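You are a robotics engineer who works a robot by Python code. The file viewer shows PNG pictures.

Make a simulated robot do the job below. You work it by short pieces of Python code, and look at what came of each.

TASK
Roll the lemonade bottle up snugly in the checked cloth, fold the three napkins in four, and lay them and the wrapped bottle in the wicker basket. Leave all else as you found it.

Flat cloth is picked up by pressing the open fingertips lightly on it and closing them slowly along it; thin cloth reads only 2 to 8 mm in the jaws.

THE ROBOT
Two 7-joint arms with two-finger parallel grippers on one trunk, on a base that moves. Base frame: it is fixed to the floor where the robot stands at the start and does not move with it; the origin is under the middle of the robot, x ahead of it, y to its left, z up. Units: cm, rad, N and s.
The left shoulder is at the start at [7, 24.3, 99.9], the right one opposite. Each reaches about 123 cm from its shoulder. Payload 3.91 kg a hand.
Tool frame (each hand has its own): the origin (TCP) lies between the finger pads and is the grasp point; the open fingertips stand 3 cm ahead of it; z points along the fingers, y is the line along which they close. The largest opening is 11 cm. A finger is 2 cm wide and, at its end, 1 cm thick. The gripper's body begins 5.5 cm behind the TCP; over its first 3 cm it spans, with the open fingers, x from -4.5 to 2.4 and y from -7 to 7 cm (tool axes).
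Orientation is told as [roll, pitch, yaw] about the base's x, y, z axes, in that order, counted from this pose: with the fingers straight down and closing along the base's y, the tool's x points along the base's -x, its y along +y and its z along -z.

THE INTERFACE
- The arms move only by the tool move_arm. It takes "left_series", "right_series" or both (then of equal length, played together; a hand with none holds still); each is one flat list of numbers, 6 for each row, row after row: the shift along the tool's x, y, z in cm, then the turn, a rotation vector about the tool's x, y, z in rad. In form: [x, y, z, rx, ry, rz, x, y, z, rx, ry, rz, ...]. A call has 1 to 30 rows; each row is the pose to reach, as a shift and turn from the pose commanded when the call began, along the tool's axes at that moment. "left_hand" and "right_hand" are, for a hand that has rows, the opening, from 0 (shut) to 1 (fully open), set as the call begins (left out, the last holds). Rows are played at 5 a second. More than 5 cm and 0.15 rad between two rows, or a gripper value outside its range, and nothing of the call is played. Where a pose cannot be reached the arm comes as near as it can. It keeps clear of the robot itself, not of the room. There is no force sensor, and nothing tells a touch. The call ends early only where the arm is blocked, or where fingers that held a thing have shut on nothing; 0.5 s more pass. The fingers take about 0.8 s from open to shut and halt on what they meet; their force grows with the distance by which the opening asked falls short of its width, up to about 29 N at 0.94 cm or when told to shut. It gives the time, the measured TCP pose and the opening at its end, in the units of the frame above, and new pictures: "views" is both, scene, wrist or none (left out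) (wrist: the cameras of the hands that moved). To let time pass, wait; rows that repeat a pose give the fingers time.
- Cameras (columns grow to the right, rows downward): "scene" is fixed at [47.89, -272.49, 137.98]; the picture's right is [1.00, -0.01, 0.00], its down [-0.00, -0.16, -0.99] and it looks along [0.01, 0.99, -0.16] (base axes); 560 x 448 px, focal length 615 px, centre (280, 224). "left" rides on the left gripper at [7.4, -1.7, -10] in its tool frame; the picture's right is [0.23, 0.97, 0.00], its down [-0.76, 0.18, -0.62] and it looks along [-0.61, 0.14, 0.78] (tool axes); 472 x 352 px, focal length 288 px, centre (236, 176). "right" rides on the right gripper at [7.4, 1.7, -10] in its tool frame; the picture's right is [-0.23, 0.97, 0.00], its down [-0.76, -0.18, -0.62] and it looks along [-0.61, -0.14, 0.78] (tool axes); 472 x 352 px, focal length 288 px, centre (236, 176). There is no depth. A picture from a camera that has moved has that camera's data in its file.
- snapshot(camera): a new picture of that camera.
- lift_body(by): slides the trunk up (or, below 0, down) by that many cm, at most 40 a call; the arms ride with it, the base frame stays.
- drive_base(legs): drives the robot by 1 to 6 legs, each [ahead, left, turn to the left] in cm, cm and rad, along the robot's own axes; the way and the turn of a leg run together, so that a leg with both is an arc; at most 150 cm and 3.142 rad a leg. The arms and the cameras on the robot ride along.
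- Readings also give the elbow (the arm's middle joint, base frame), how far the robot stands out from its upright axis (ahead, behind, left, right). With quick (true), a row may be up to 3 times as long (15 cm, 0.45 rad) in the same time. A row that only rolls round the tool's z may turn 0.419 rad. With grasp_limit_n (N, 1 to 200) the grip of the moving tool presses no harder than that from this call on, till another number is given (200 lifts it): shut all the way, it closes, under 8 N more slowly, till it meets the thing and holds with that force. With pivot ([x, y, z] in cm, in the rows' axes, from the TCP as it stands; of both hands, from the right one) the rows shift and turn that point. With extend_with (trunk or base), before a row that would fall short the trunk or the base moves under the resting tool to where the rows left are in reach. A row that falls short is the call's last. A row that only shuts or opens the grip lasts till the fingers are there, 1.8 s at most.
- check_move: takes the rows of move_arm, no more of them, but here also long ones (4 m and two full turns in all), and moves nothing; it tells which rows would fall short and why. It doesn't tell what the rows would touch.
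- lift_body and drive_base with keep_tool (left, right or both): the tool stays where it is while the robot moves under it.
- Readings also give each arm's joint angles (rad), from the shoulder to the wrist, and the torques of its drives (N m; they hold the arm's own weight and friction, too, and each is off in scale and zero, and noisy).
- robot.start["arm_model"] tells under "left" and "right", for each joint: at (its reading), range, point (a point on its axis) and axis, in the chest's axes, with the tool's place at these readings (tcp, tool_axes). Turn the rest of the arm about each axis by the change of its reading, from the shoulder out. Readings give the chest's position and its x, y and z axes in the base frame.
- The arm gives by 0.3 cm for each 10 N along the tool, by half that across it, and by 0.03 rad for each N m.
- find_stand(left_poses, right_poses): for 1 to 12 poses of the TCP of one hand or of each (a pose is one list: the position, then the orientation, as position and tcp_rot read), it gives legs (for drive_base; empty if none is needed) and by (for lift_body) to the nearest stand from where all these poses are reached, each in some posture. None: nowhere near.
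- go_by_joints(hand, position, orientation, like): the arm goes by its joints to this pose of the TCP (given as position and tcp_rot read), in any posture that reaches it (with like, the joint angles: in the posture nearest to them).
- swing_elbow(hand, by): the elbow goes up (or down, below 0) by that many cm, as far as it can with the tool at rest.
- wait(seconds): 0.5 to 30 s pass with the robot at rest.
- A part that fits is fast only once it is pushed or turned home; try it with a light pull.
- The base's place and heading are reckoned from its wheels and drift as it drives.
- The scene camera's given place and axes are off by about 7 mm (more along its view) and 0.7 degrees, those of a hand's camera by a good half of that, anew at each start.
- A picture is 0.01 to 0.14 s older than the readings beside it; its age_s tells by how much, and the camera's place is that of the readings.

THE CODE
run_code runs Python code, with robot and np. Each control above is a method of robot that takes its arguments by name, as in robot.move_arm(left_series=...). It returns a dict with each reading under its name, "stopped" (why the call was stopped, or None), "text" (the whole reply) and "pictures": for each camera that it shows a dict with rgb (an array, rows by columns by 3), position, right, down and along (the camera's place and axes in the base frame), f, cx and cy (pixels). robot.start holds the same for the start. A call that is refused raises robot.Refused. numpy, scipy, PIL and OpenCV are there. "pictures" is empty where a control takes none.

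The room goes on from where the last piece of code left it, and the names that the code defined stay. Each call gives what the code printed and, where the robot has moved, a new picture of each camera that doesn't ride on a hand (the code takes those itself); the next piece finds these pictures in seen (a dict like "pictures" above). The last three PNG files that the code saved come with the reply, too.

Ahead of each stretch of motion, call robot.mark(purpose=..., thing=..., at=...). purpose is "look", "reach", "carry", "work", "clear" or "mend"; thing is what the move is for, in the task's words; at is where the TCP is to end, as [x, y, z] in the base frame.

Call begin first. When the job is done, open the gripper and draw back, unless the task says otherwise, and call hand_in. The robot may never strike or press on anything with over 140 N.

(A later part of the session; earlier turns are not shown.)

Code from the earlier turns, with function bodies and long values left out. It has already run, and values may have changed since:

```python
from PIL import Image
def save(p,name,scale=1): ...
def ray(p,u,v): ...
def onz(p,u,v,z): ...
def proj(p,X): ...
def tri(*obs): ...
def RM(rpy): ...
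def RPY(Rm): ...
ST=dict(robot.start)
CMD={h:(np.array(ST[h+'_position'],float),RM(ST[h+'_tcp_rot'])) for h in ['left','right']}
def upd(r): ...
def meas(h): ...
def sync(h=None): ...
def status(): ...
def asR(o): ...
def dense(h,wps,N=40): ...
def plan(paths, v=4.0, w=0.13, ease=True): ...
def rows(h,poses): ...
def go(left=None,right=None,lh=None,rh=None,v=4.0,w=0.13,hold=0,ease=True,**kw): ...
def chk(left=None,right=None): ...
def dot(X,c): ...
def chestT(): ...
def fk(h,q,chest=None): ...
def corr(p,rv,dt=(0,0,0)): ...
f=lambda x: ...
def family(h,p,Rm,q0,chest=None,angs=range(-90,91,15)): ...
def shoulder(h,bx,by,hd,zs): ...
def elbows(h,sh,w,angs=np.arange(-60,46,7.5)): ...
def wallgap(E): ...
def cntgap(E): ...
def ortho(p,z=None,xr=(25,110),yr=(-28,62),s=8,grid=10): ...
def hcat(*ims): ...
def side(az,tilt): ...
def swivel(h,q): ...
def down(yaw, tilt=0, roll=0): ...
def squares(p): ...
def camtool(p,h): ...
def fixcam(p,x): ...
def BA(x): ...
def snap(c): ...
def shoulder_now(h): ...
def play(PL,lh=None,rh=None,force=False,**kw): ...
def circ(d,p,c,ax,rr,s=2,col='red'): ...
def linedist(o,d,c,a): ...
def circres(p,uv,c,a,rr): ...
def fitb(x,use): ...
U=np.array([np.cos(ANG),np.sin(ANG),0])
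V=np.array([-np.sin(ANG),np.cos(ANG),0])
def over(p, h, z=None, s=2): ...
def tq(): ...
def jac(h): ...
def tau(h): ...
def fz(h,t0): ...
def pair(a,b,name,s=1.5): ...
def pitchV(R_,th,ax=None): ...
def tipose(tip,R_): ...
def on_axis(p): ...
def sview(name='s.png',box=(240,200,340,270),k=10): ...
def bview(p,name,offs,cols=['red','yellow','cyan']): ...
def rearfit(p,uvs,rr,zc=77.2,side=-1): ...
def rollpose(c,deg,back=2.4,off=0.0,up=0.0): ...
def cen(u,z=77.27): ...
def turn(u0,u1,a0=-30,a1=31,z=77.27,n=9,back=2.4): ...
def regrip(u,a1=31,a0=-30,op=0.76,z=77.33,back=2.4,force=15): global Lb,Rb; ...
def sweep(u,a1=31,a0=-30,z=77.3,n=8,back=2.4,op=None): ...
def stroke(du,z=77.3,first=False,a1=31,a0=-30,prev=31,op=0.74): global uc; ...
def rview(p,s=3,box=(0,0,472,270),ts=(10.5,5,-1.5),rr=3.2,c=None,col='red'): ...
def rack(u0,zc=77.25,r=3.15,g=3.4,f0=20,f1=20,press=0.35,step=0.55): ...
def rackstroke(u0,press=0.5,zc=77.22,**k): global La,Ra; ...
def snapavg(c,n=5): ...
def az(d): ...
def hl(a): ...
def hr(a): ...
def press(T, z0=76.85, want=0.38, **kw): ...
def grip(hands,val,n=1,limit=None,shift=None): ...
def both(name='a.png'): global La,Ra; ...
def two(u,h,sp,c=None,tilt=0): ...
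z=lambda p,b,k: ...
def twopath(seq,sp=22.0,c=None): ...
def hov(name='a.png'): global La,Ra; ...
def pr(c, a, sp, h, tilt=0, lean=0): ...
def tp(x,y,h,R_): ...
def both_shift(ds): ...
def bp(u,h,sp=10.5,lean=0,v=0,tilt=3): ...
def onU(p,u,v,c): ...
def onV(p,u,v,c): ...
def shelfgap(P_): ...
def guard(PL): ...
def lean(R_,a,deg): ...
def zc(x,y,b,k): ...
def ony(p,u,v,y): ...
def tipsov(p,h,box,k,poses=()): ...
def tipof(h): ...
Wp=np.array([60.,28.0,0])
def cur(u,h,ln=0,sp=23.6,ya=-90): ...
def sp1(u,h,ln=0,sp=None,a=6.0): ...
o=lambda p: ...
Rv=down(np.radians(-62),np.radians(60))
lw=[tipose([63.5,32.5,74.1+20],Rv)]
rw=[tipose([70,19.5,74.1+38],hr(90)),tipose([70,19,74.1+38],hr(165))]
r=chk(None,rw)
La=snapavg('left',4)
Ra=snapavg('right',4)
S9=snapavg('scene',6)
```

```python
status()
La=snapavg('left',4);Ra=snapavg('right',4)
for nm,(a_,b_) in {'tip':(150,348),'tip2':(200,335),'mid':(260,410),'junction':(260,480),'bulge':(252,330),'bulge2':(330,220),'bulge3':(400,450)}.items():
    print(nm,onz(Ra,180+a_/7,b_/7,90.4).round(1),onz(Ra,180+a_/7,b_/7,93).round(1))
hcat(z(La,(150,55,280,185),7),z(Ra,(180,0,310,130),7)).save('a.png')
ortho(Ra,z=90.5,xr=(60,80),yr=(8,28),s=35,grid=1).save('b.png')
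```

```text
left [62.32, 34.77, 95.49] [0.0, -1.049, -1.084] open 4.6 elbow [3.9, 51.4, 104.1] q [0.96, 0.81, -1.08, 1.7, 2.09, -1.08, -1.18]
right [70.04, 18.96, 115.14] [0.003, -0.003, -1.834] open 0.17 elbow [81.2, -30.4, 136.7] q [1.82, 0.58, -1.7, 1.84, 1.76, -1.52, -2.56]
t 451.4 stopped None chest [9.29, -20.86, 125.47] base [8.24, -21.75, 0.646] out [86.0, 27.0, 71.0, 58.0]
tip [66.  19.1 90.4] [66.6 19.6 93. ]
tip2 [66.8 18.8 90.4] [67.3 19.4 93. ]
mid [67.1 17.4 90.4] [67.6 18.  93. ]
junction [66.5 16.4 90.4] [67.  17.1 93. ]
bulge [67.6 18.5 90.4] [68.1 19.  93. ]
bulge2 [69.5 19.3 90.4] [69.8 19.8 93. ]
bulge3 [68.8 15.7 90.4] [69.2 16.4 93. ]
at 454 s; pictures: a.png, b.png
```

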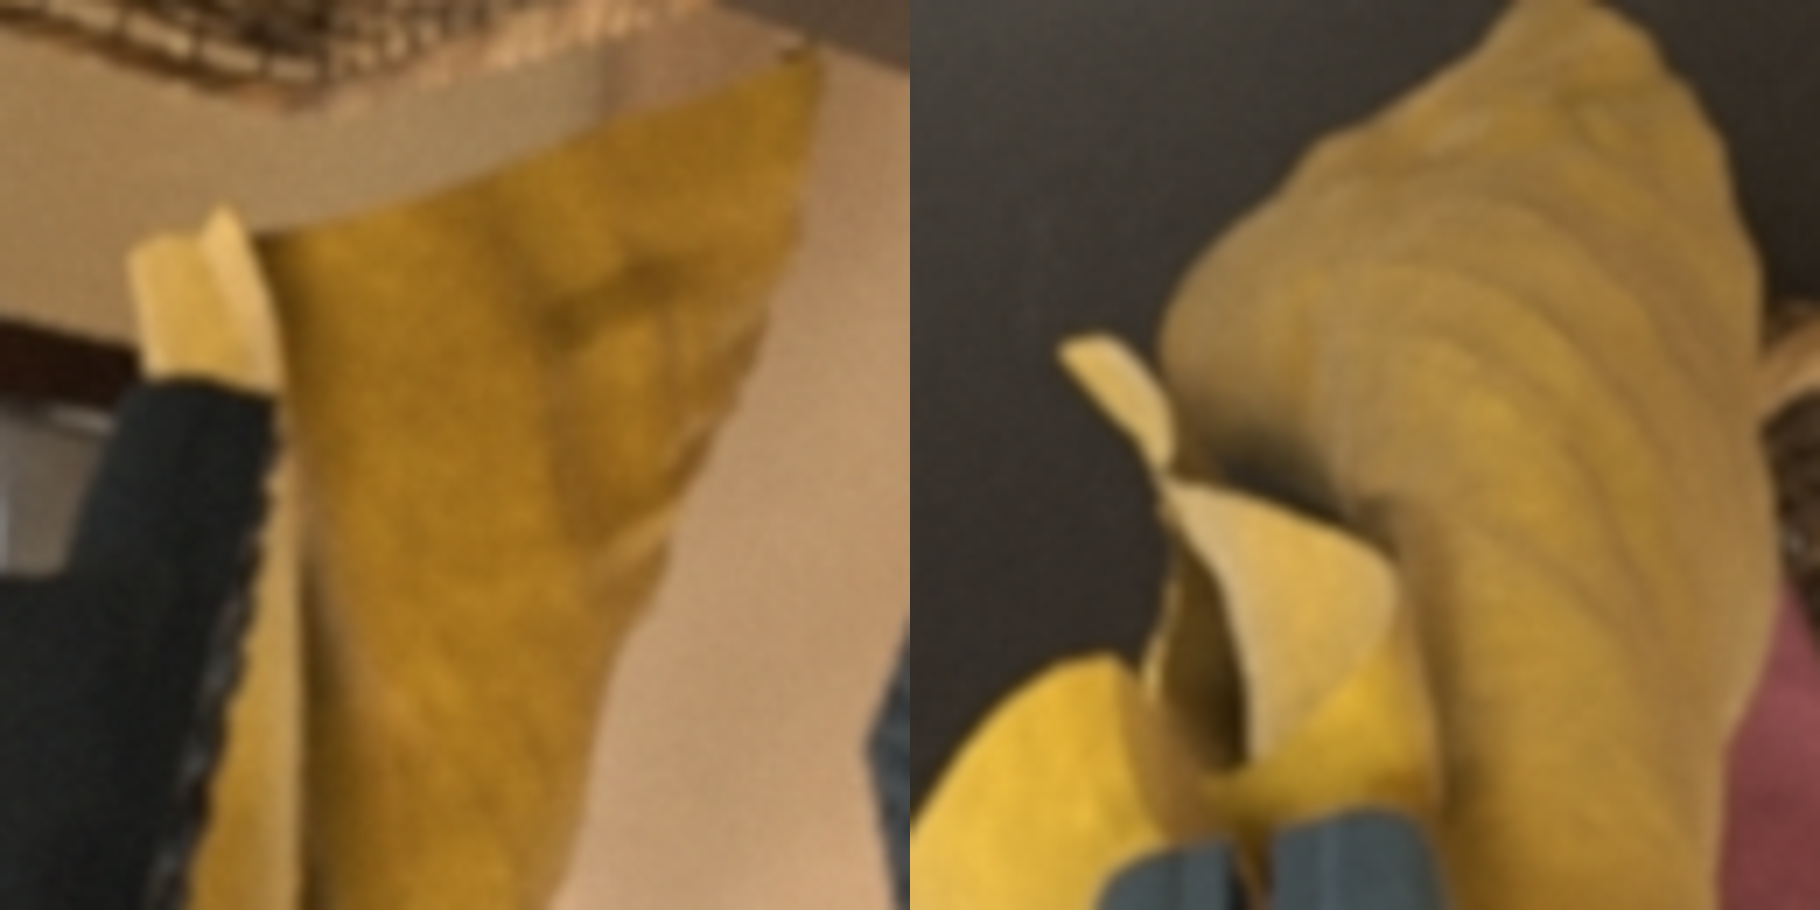

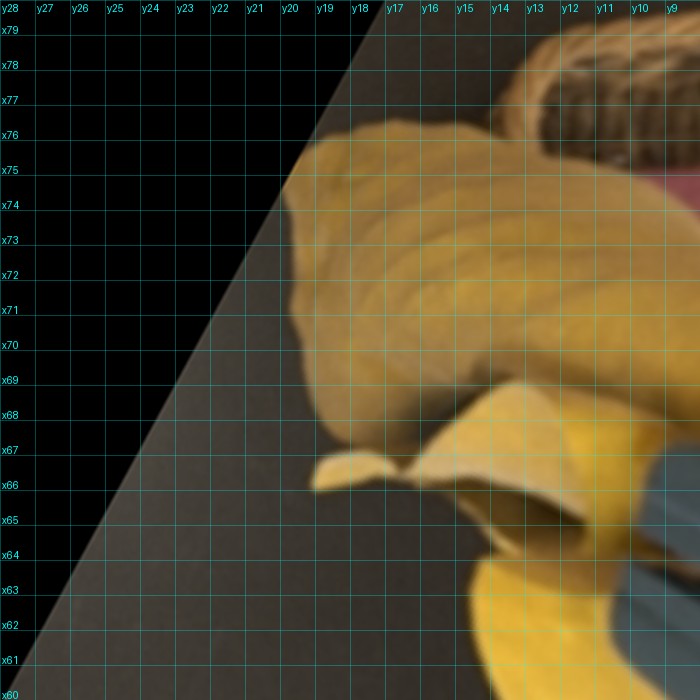

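```python
Rg=down(np.radians(-88),np.radians(70))
tg=np.array([66.1,16.6,91.0])
lw=[tipose(tg-Rg[:,2]*5.0,Rg)]
r=chk(lw);g=guard(plan({'left':lw}));print(g)
if 'every row' in r['text'] and g['left'][0]>0.8:
    robot.mark(purpose='reach',thing='yellow napkin corner',at=list(tipose(tg,Rg)[0].round(1)))
    go(left=lw,lh=0.24,v=3,w=0.13,force=True)
    La=snapavg('left',2);Ra=snapavg('right',2)
    ps=[(meas('left'),2.6,'red'),(tipose(tg,Rg),2.6,'cyan')]
    hcat(tipsov(La,'left',(150,20,330,200),5,ps),tipsov(Ra,'right',(130,0,310,130),5,ps)).save('a.png')
```

```text
every row is in reach
{'left': (1.6, 80.8, 20.8)}
left [65.92, 24.05, 93.59] [-0.009, -1.224, -1.531] open 2.58 elbow [14.8, 46.9, 99.6] q [0.95, 0.58, -1.11, 1.54, 2.26, -1.4, -1.44]
right [70.11, 18.88, 115.13] [0.002, -0.003, -1.834] open 0.17 elbow [81.1, -30.5, 136.7] q [1.82, 0.58, -1.7, 1.84, 1.76, -1.52, -2.56]
t 455.6 stopped None chest [9.41, -20.93, 125.51] base [8.24, -21.75, 0.646] out [90.0, 27.0, 61.0, 59.0]
guard {'left': (1.6, 80.8, 20.8)}
at 456 s; pictures: scene, a.png
```

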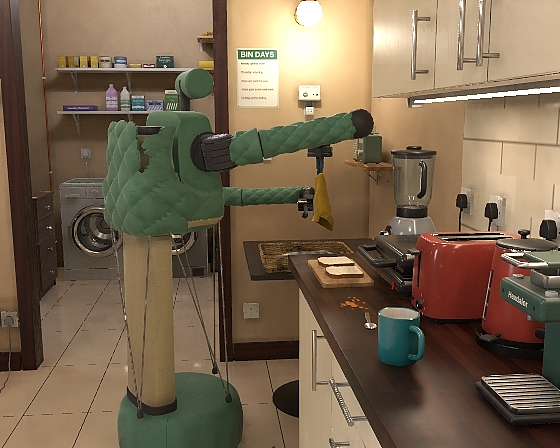

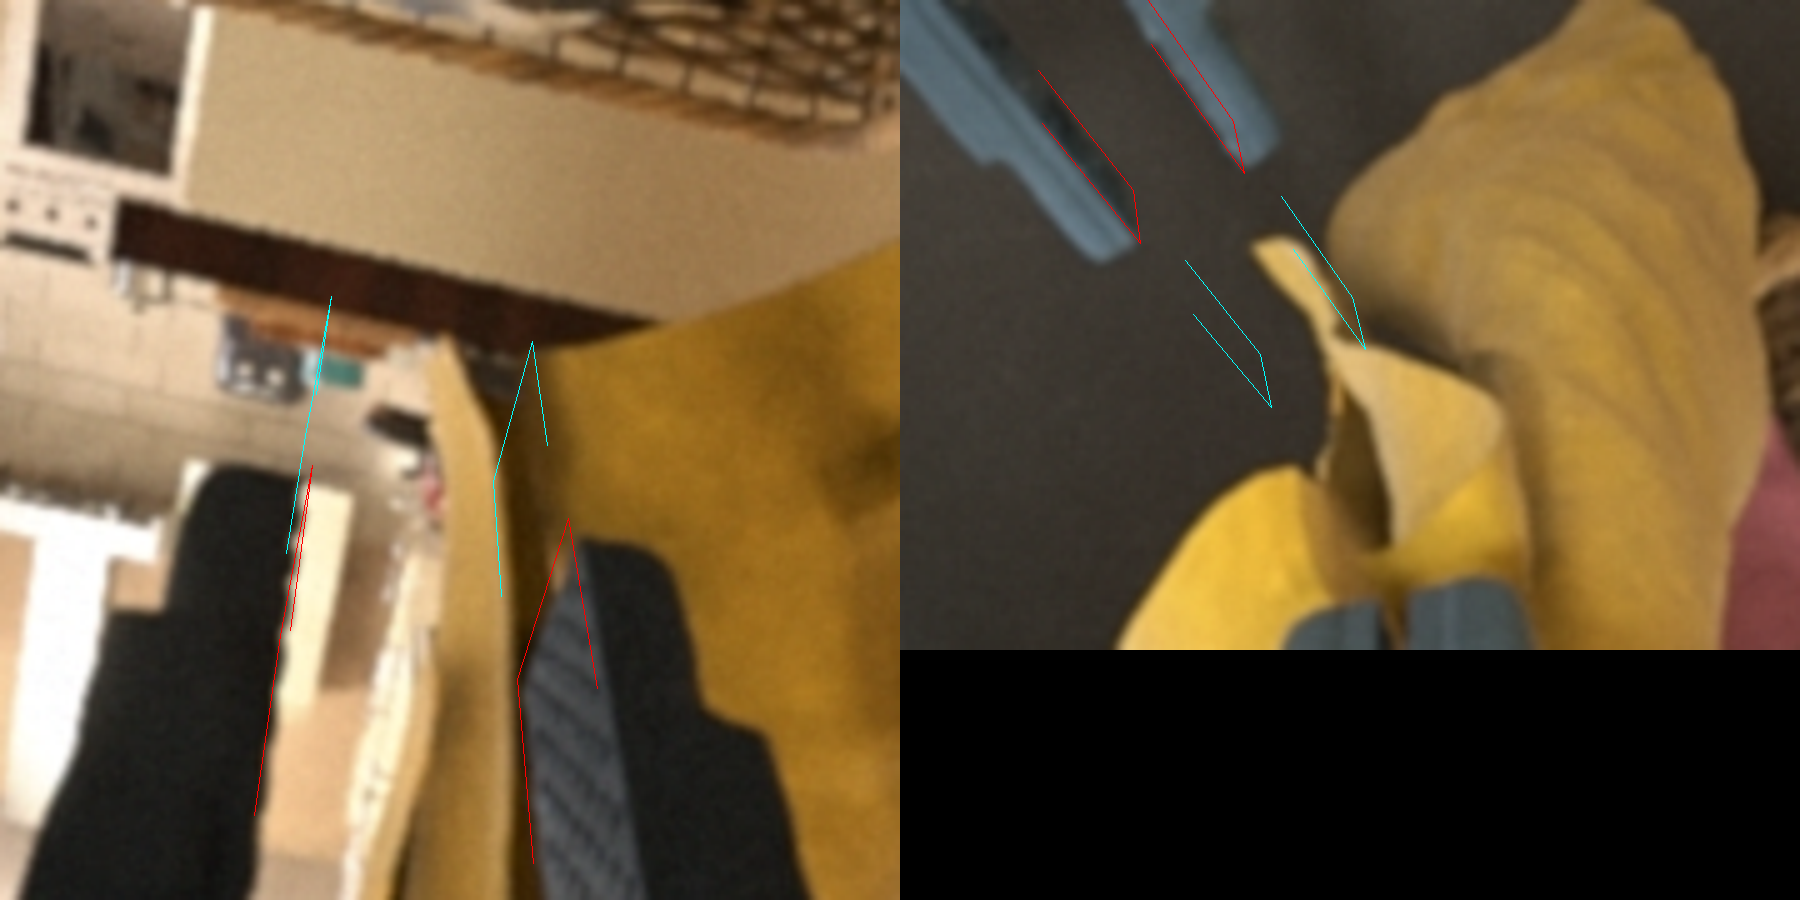

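```python
P_,Rm=CMD['left']
go(left=[(P_+Rm@np.array([0.4,0.15,2.6]),Rm),(P_+Rm@np.array([0.4,-0.5,5.0]),Rm)],v=1.2,verbose=False)
La=snap('left');Ra=snap('right');hcat(z(La,(150,20,330,200),5),z(Ra,(130,0,310,130),5)).save('a.png')
```

```text
at 457 s; pictures: scene, a.png
```

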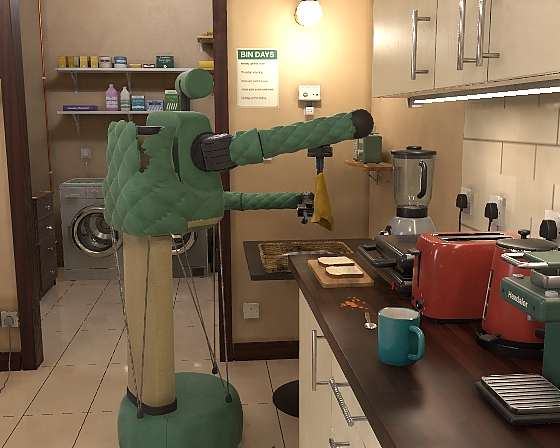

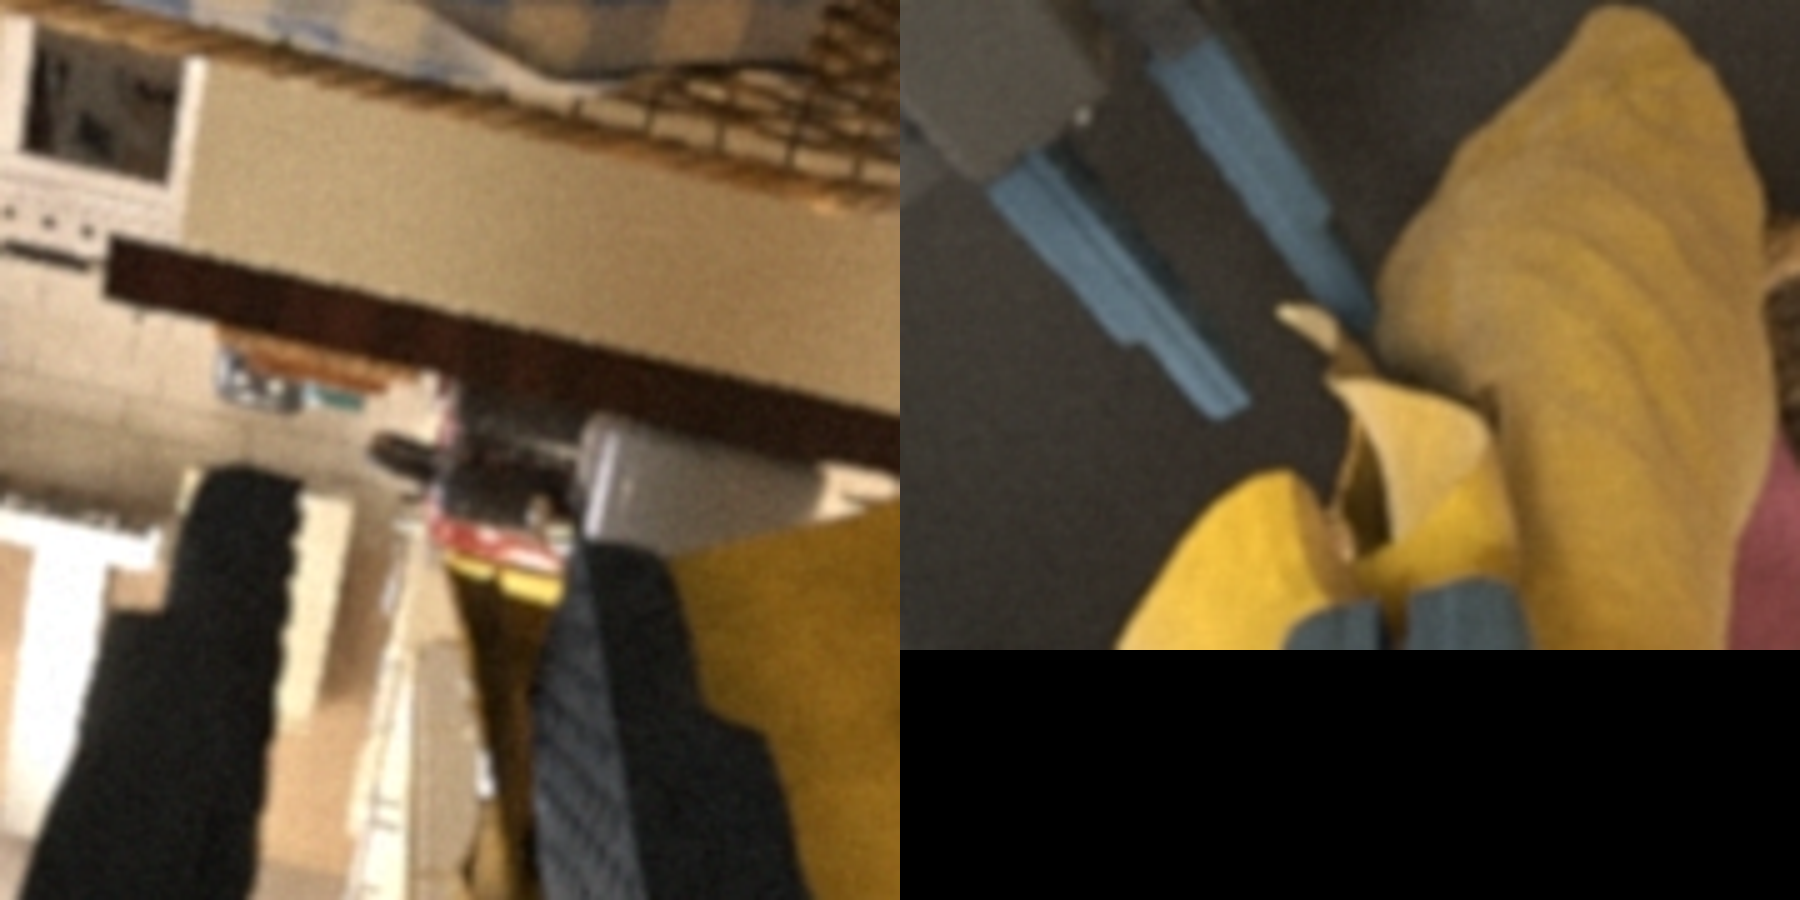

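```python
P_,Rm=CMD['left']
grip(['left'],0,n=4,limit=14,shift={'left':Rm@np.array([-0.1,0.1,0.5])})
La=snap('left');Ra=snap('right');hcat(z(La,(150,20,330,200),5),z(Ra,(130,0,310,130),5)).save('a.png')
print(tipof('left'),tipof('right'),np.linalg.norm(tipof('left')-tipof('right')))
```

```text
open {'left': 0.19} 458.7
[65.71306017 16.21902365 90.54708214] [ 70.   19.  112.1] 22.150393919188136
at 460 s; pictures: scene, a.png
```

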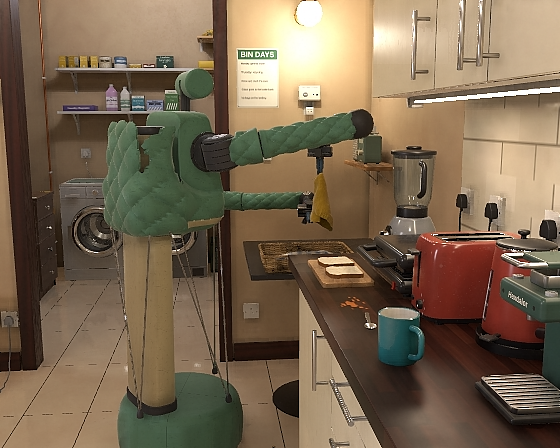

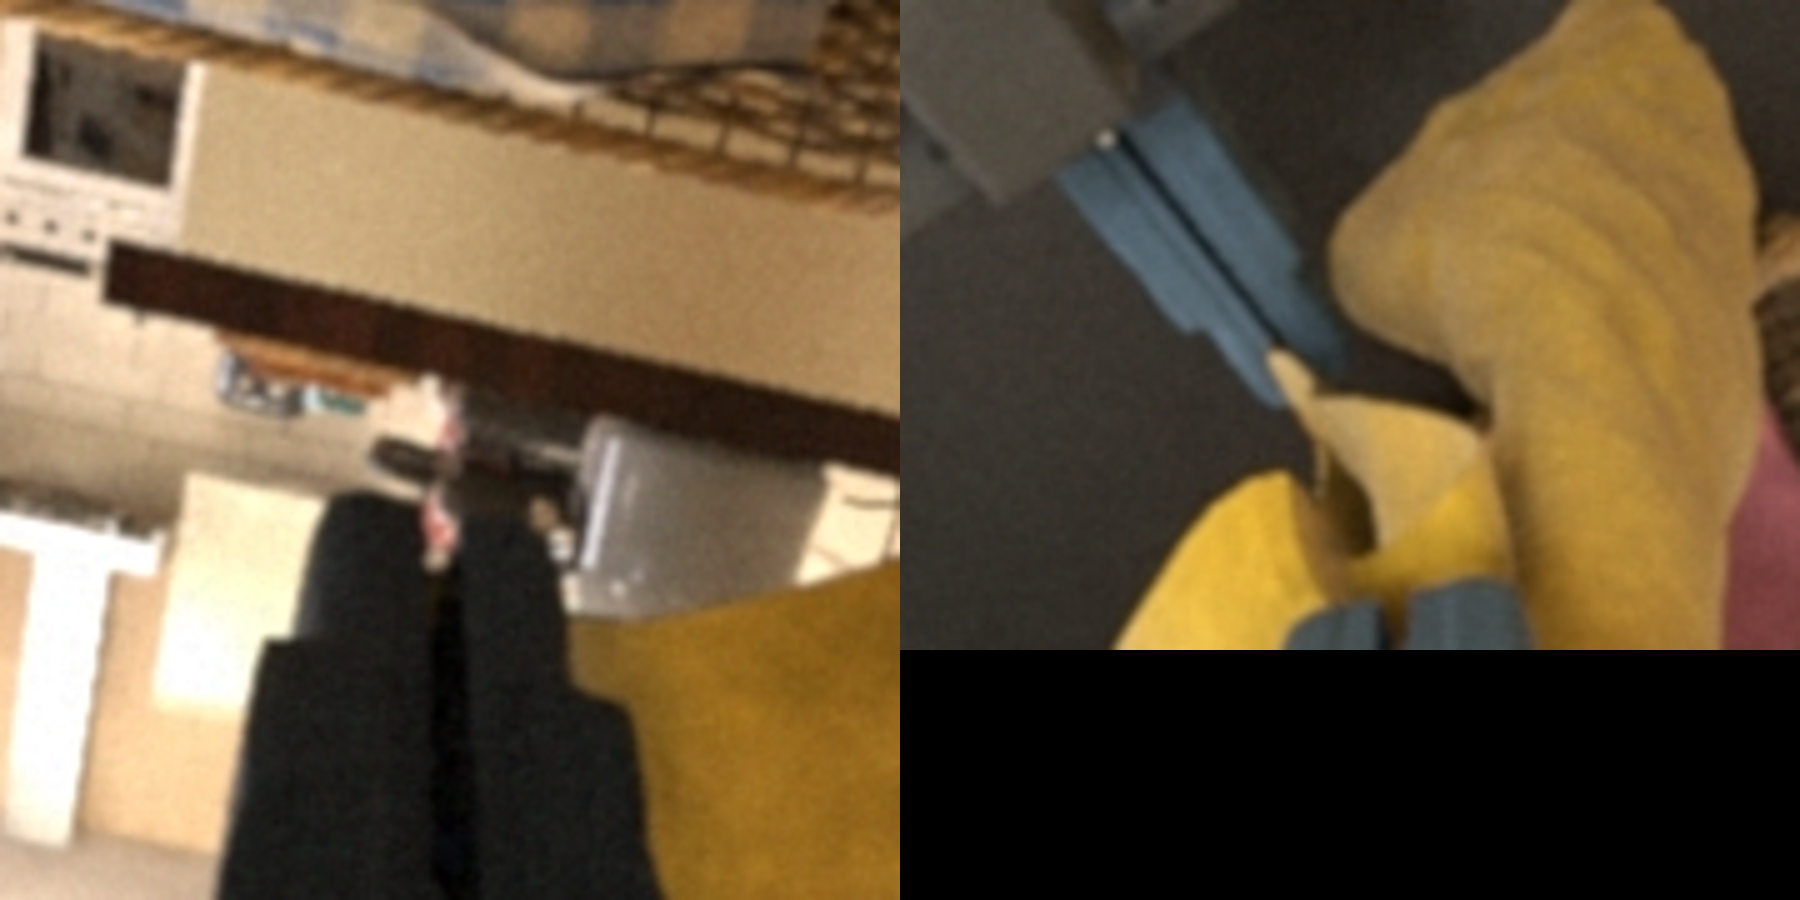

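```python
tl,tr=tipof('left'),tipof('right')
c0_=(tl+tr)/2;d0=(tl-tr)/np.linalg.norm(tl-tr);c1_=np.array([68,28,74.1+30])
lw=[];rw=[]
for s_ in(0.2,0.4,0.6,0.8,1):
    e_=s_**1.2
    d_=(1-e_)*d0+e_*V;d_/=np.linalg.norm(d_);cc=c0_+(c1_-c0_)*s_
    lw.append(tipose(cc+d_*10.6,down(np.radians(-88+3.5*s_),np.radians(70-62*s_))));rw.append(tipose(cc-d_*10.6,hr(165-159.5*s_)))
r=chk(lw,rw);g=guard(plan({'left':lw,'right':rw}));print(g)
if 'every row' in r['text'] and g['left'][0]>0.8:
    robot.mark(purpose='work',thing='yellow napkin',at=list(rw[-1][0].round(1)))
    go(left=lw,right=rw,v=2.5,w=0.14,hold=3,force=True)
    La=snap('left');Ra=snap('right');hcat(Image.fromarray(La['rgb']).resize((708,528)),Image.fromarray(Ra['rgb']).resize((708,528))).save('a.png')
    S9=snap('scene');z(S9,(270,160,370,260),9).save('s.png')
```

```text
every row is in reach
{'left': (3.2, 78.7, 16.6), 'right': (14.0, 70.0, 14.0)}
left [67.02, 39.0, 106.94] [-0.005, -0.141, -1.475] open 0.19 elbow [17.6, 52.7, 120.4] q [1.44, 0.65, -1.36, 1.62, 1.59, -1.65, -1.15]
right [69.12, 17.38, 107.11] [0.005, 0.005, 1.674] open 0.17 elbow [80.5, -30.3, 139.4] q [1.89, 0.56, -1.94, 1.9, 1.77, -1.3, 0.23]
t 464.7 stopped None chest [9.42, -20.88, 125.54] base [8.24, -21.75, 0.646] out [91.0, 27.0, 63.0, 59.0]
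guard {'left': (3.2, 78.7, 16.6), 'right': (14.0, 70.0, 14.0)}
at 467 s; pictures: scene, a.png, s.png
```

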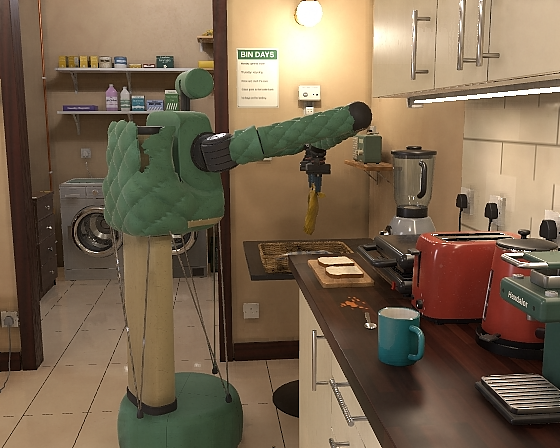

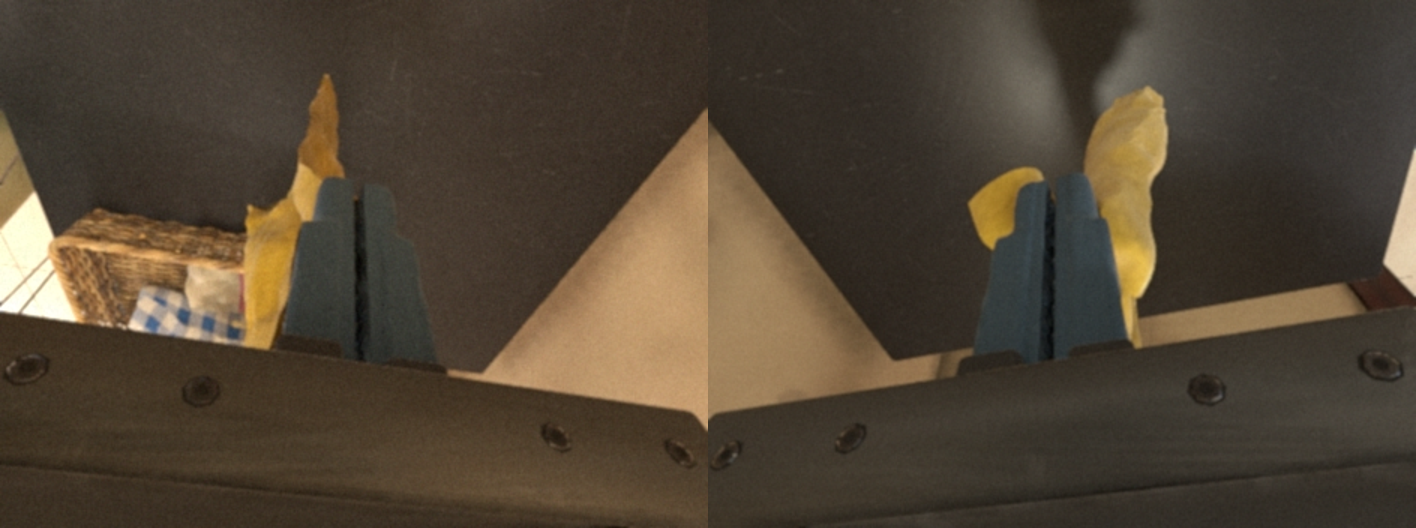

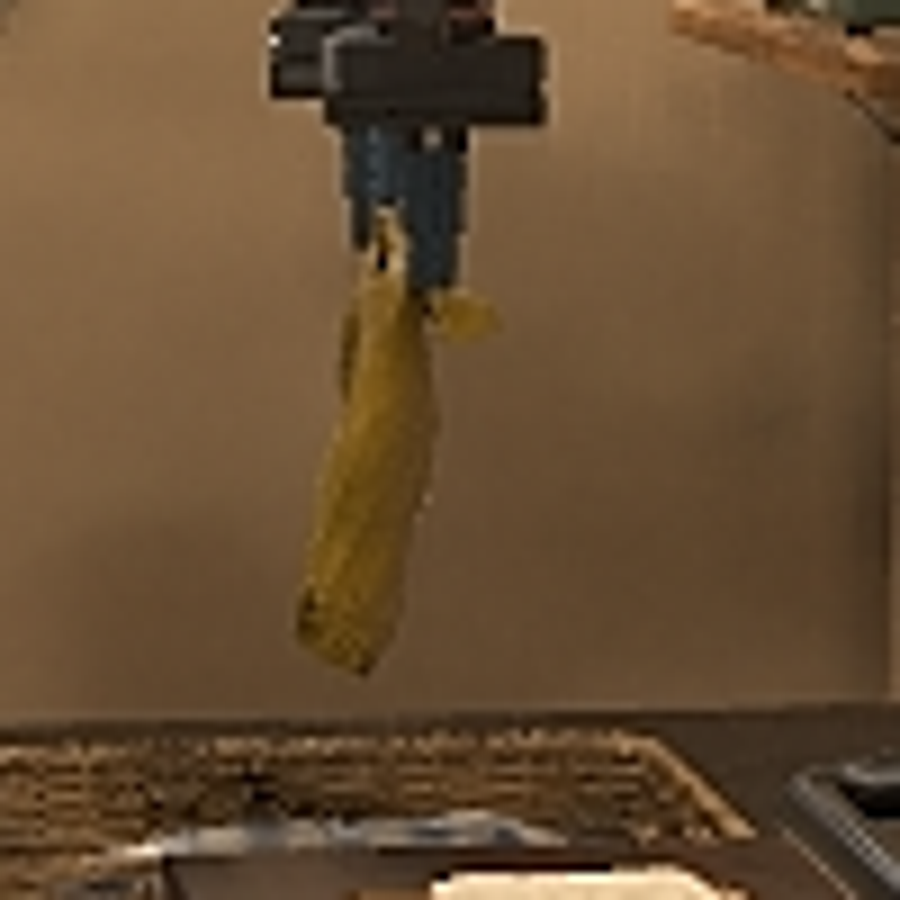

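```python
def cy(u,h,ln=0,sp=21.7): return pr(Wp[:2]+U[:2]*u,5.5,sp,h,6,ln)
s1=[cy(-2,28.5),cy(-12,26)]
s2=[cy(-11.5,23.3),cy(-8.5,20.5,5),cy(-3.5,17.0,10),cy(2.5,12,15),cy(8.5,6.8,20),cy(13,2.4,22)]
seq=s1+s2
r=chk([s[0] for s in seq],[s[1] for s in seq]);g=guard(plan({'left':[s[0] for s in seq],'right':[s[1] for s in seq]}));print(g)
if 'every row' in r['text'] and g['left'][0]>0.8:
    robot.mark(purpose='work',thing='yellow napkin',at=list(seq[-1][1][0].round(1)))
    go(left=[s[0] for s in s1],right=[s[1] for s in s1],v=2.6,hold=2,force=True,verbose=False)
    if not ST['stopped']: go(left=[s[0] for s in s2],right=[s[1] for s in s2],v=2.1,force=True)
    La=snap('left');Ra=snap('right');hcat(Image.fromarray(La['rgb']).resize((708,528)),Image.fromarray(Ra['rgb']).resize((708,528))).save('a.png')
```

```text
every row is in reach
{'left': (1.6, 94.5, 11.6), 'right': (8.3, 81.0, 8.3)}
left [73.08, 40.42, 79.05] [-0.386, -0.096, -1.436] open 0.19 elbow [30.3, 43.4, 109.5] q [1.26, 0.34, -1.55, 1.06, 1.52, -1.7, -1.37]
right [75.17, 18.18, 79.29] [0.387, -0.094, 1.628] open 0.17 elbow [81.7, -29.2, 118.8] q [1.46, 0.56, -1.94, 1.54, 1.91, -1.07, -0.18]
t 474.9 stopped None chest [9.61, -20.93, 125.44] base [8.24, -21.75, 0.646] out [103.0, 27.0, 47.0, 60.0]
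guard {'left': (1.6, 94.7, 11.6), 'right': (8.3, 81.2, 8.3)}
at 475 s; pictures: scene, a.png
```

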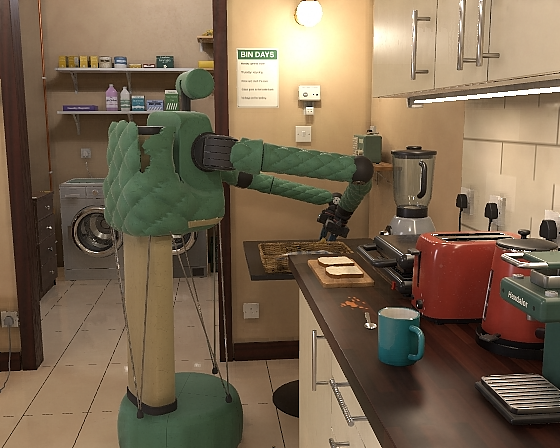

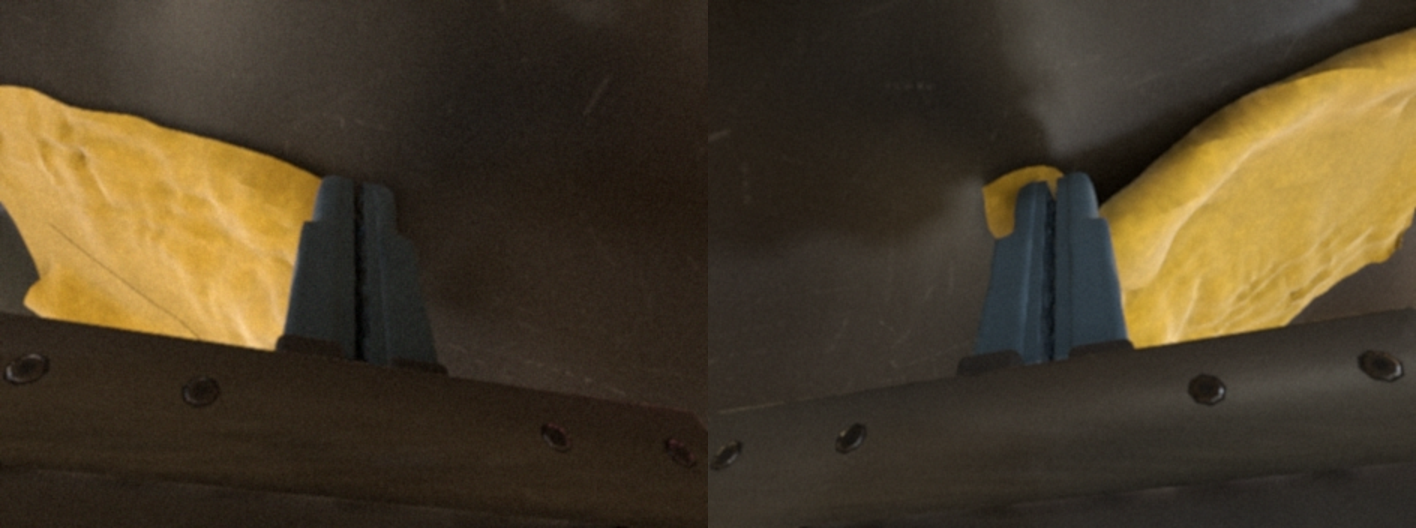

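```python
La=snapavg('left');Ra=snapavg('right')
hcat(ortho(La,xr=(42,82),yr=(8,48),s=20,grid=5),ortho(Ra,xr=(42,82),yr=(8,48),s=20,grid=5)).save('b.png')
hcat(z(La,(0,30,260,250),3),z(Ra,(170,0,472,250),3)).save('a.png')
```

```text
at 475 s; pictures: b.png, a.png
```

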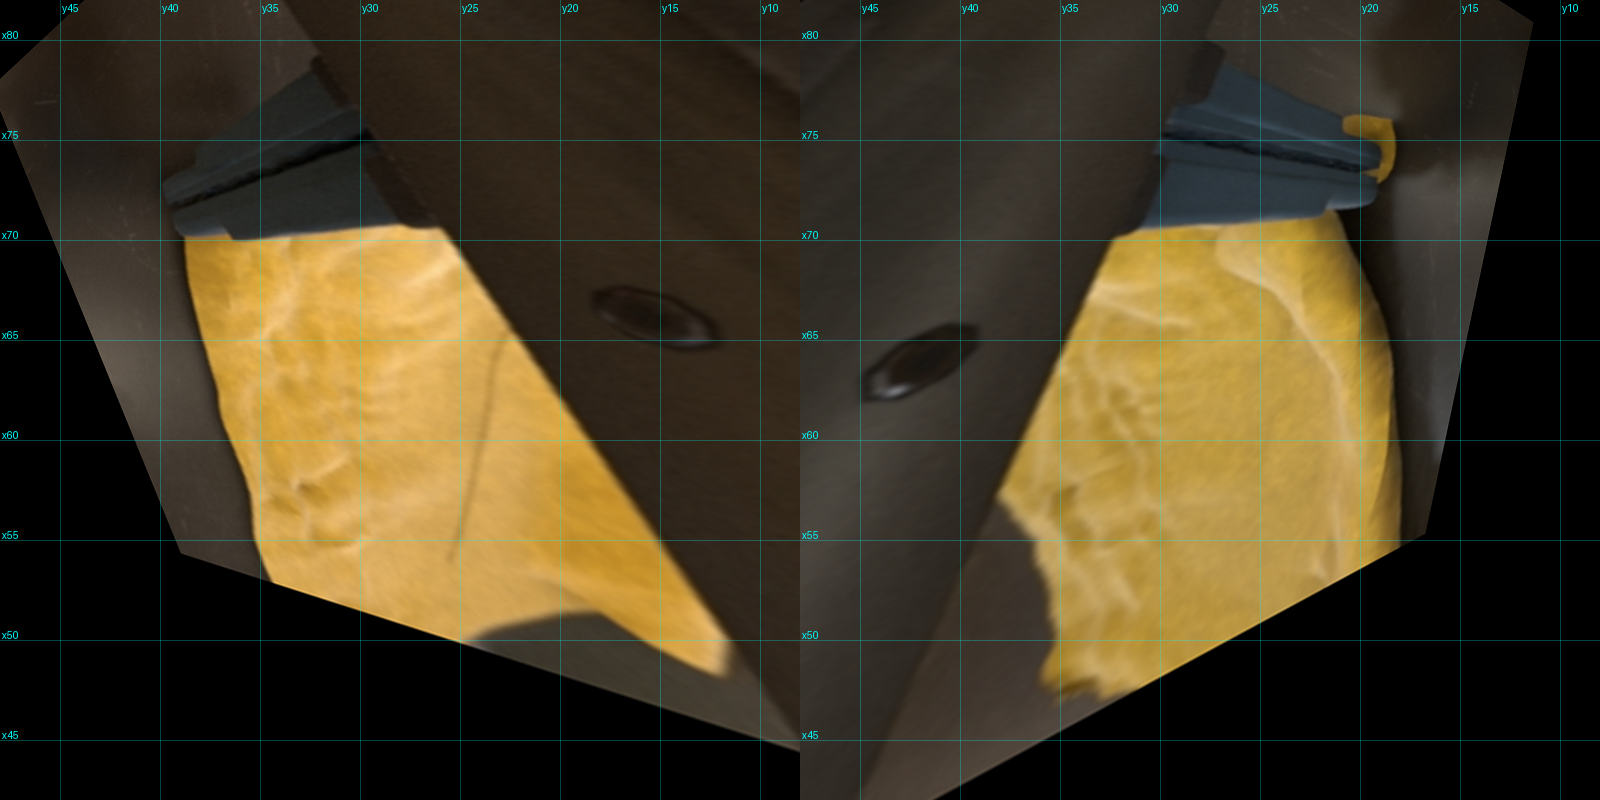

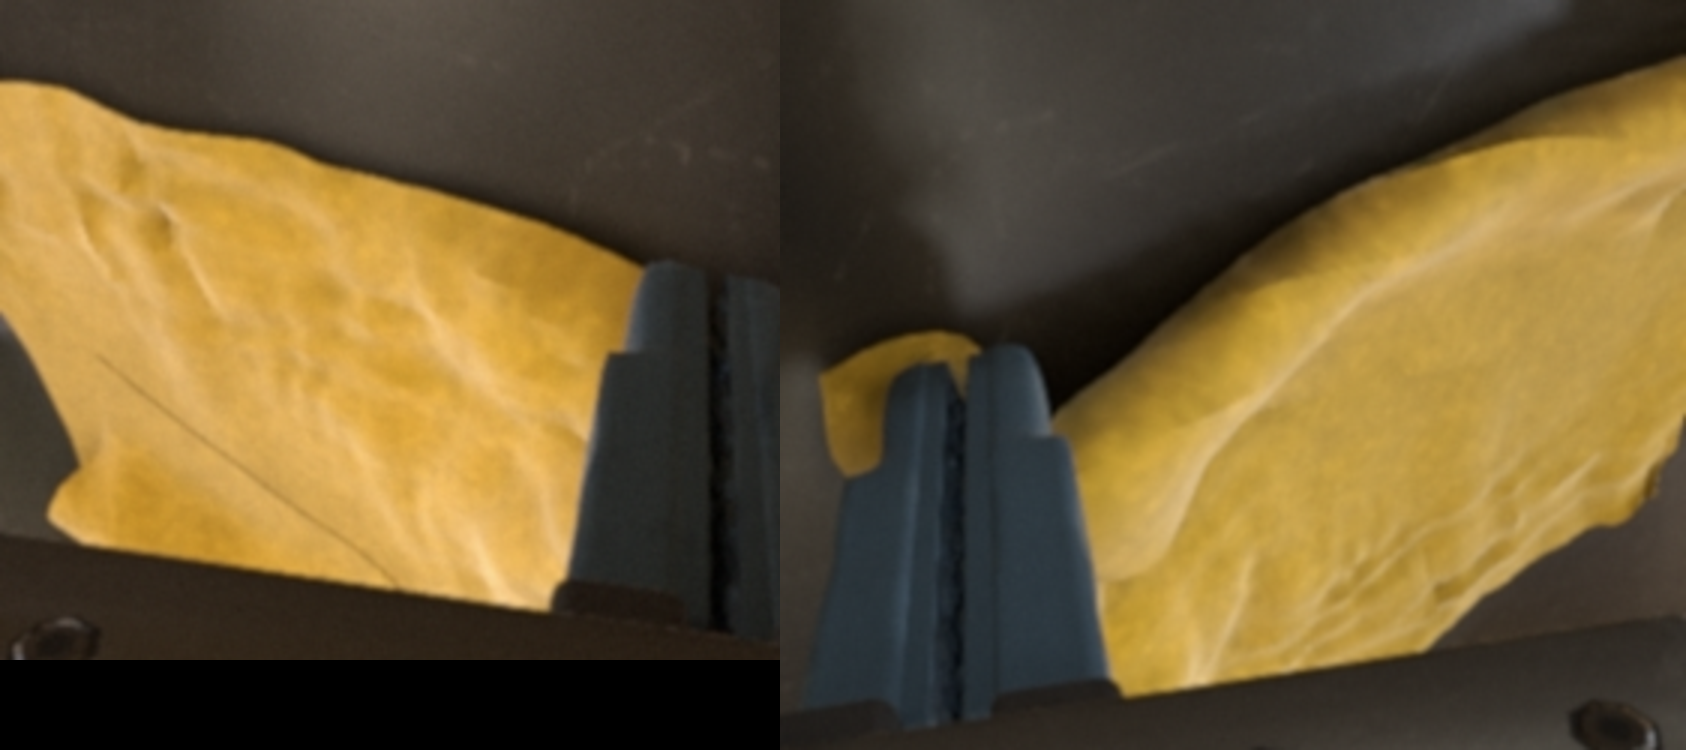

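```python
robot.mark(purpose='reach',thing='yellow napkin',at=[62,18,77.1])
s=cy(14.4,2.7,22)
play({'left':[CMD['left'],s[0]],'right':[CMD['right'],s[1]]},lh=0.42,rh=0.42,verbose=False)
s=cy(14.8,7,15,22);e=pr(np.array([61.,26.5]),5.5,18,13,0)
go(left=[s[0],e[0]],right=[s[1],e[1]],v=3.5,w=0.14)
La=snapavg('left');Ra=snapavg('right');hcat(Image.fromarray(La['rgb']).resize((708,528)),Image.fromarray(Ra['rgb']).resize((708,528))).save('a.png')
hcat(ortho(La,xr=(42,82),yr=(8,48),s=20,grid=5),ortho(Ra,xr=(42,82),yr=(8,48),s=20,grid=5)).save('b.png')
```

```text
left [60.16, 35.46, 89.98] [0.0, -0.002, -1.478] open 4.64 elbow [12.9, 53.1, 114.2] q [1.3, 0.72, -1.52, 1.81, 1.34, -1.49, -1.03]
right [61.82, 17.49, 90.15] [0.0, 0.002, 1.674] open 4.6 elbow [80.7, -23.8, 131.7] q [1.73, 0.45, -2.07, 1.95, 1.54, -1.12, 0.44]
t 478.9 stopped None chest [9.34, -20.86, 125.42] base [8.23, -21.75, 0.646] out [82.0, 27.0, 66.0, 54.0]
guard {'left': (2.7, 94.0, 8.6), 'right': (7.0, 80.3, 7.0)}
at 479 s; pictures: scene, a.png, b.png
```

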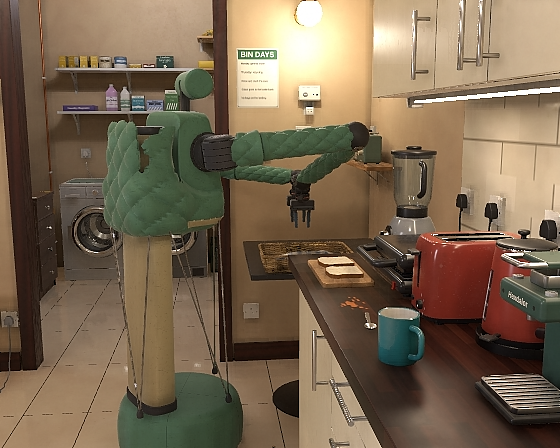

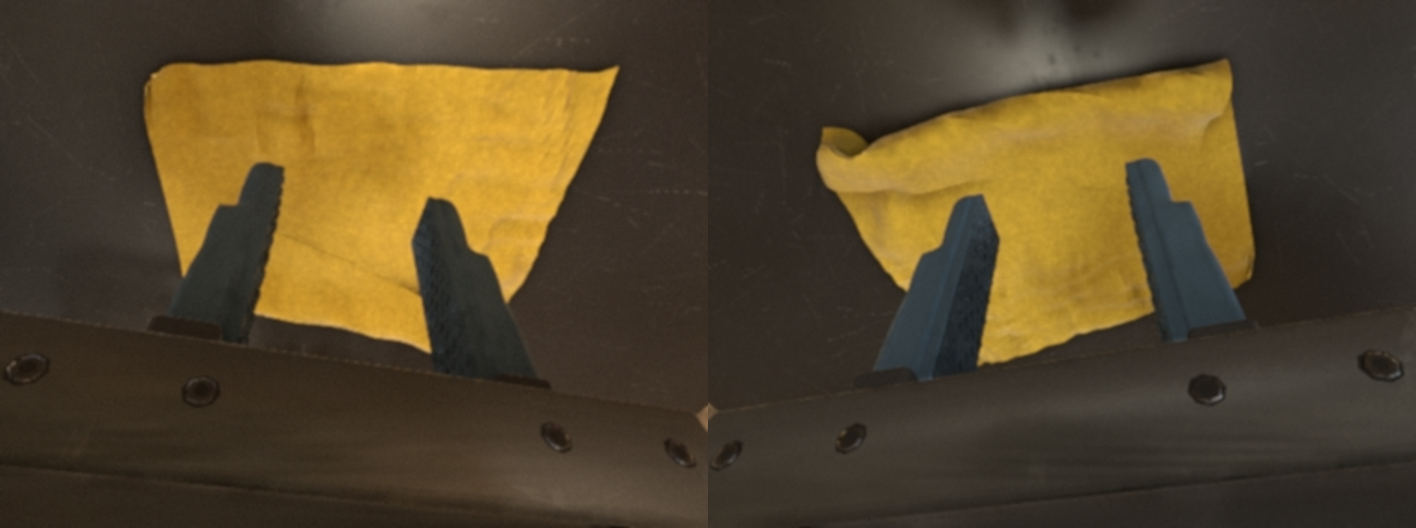

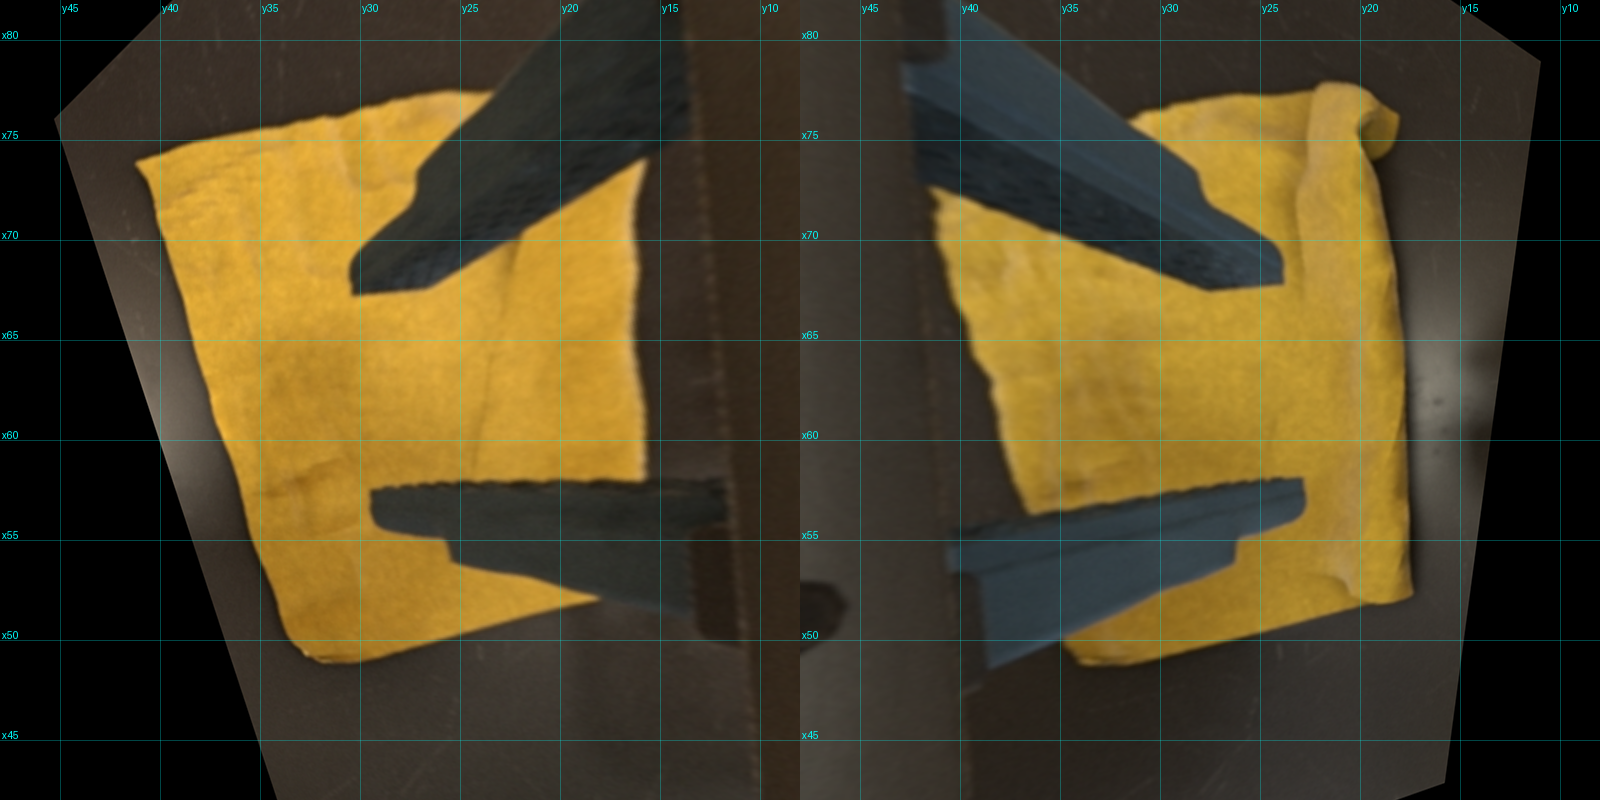

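```python
qL=np.array([51.45,30.3]);qR=np.array([72.9,36.9]);aY=np.degrees(np.arctan2(*(qR-qL)[::-1]))+90;spY=np.linalg.norm(qR-qL);cY=(qL+qR)/2;print(aY,spY)
m=pr(np.array([62.,30]),55,20,10,0);e=pr(cY,aY,spY,4,0)
lw=[m[0],e[0]];rw=[m[1],e[1]]
r=chk(lw+[pr(cY,aY,spY,0,0)[0]],rw+[pr(cY,aY,spY,0,0)[1]]);g=guard(plan({'left':lw,'right':rw}));print(g)
if 'every row' in r['text'] and min(v[0] for v in g.values())>1:
    robot.mark(purpose='mend',thing='yellow napkin',at=[*qR,77.1])
    go(left=lw,right=rw,v=3.5,w=0.14,force=True)
    La=snapavg('left');Ra=snapavg('right');hcat(over(La,'left').crop((0,0,944,520)),over(Ra,'right').crop((0,0,944,520))).save('a.png')
```

```text
107.10272896905236 22.442426339413483
every row is in reach
{'left': (1.6, 70.6, 24.4), 'right': (11.7, 89.4, 11.7)}
left [51.47, 30.34, 80.94] [0.0, 0.004, 0.297] open 4.64 elbow [6.3, 51.9, 105.8] q [1.06, 0.79, -1.43, 1.98, 1.14, -1.5, 0.83]
right [72.8, 36.84, 81.08] [0.002, -0.003, -2.84] open 4.6 elbow [75.1, -9.7, 121.3] q [1.52, 0.18, -1.99, 1.26, 1.66, -1.14, -1.72]
t 482.8 stopped None chest [9.27, -20.72, 125.34] base [8.24, -21.75, 0.646] out [96.0, 27.0, 69.0, 40.0]
guard {'left': (1.6, 70.5, 24.5), 'right': (11.7, 89.4, 11.7)}
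at 483 s; pictures: scene, a.png
```

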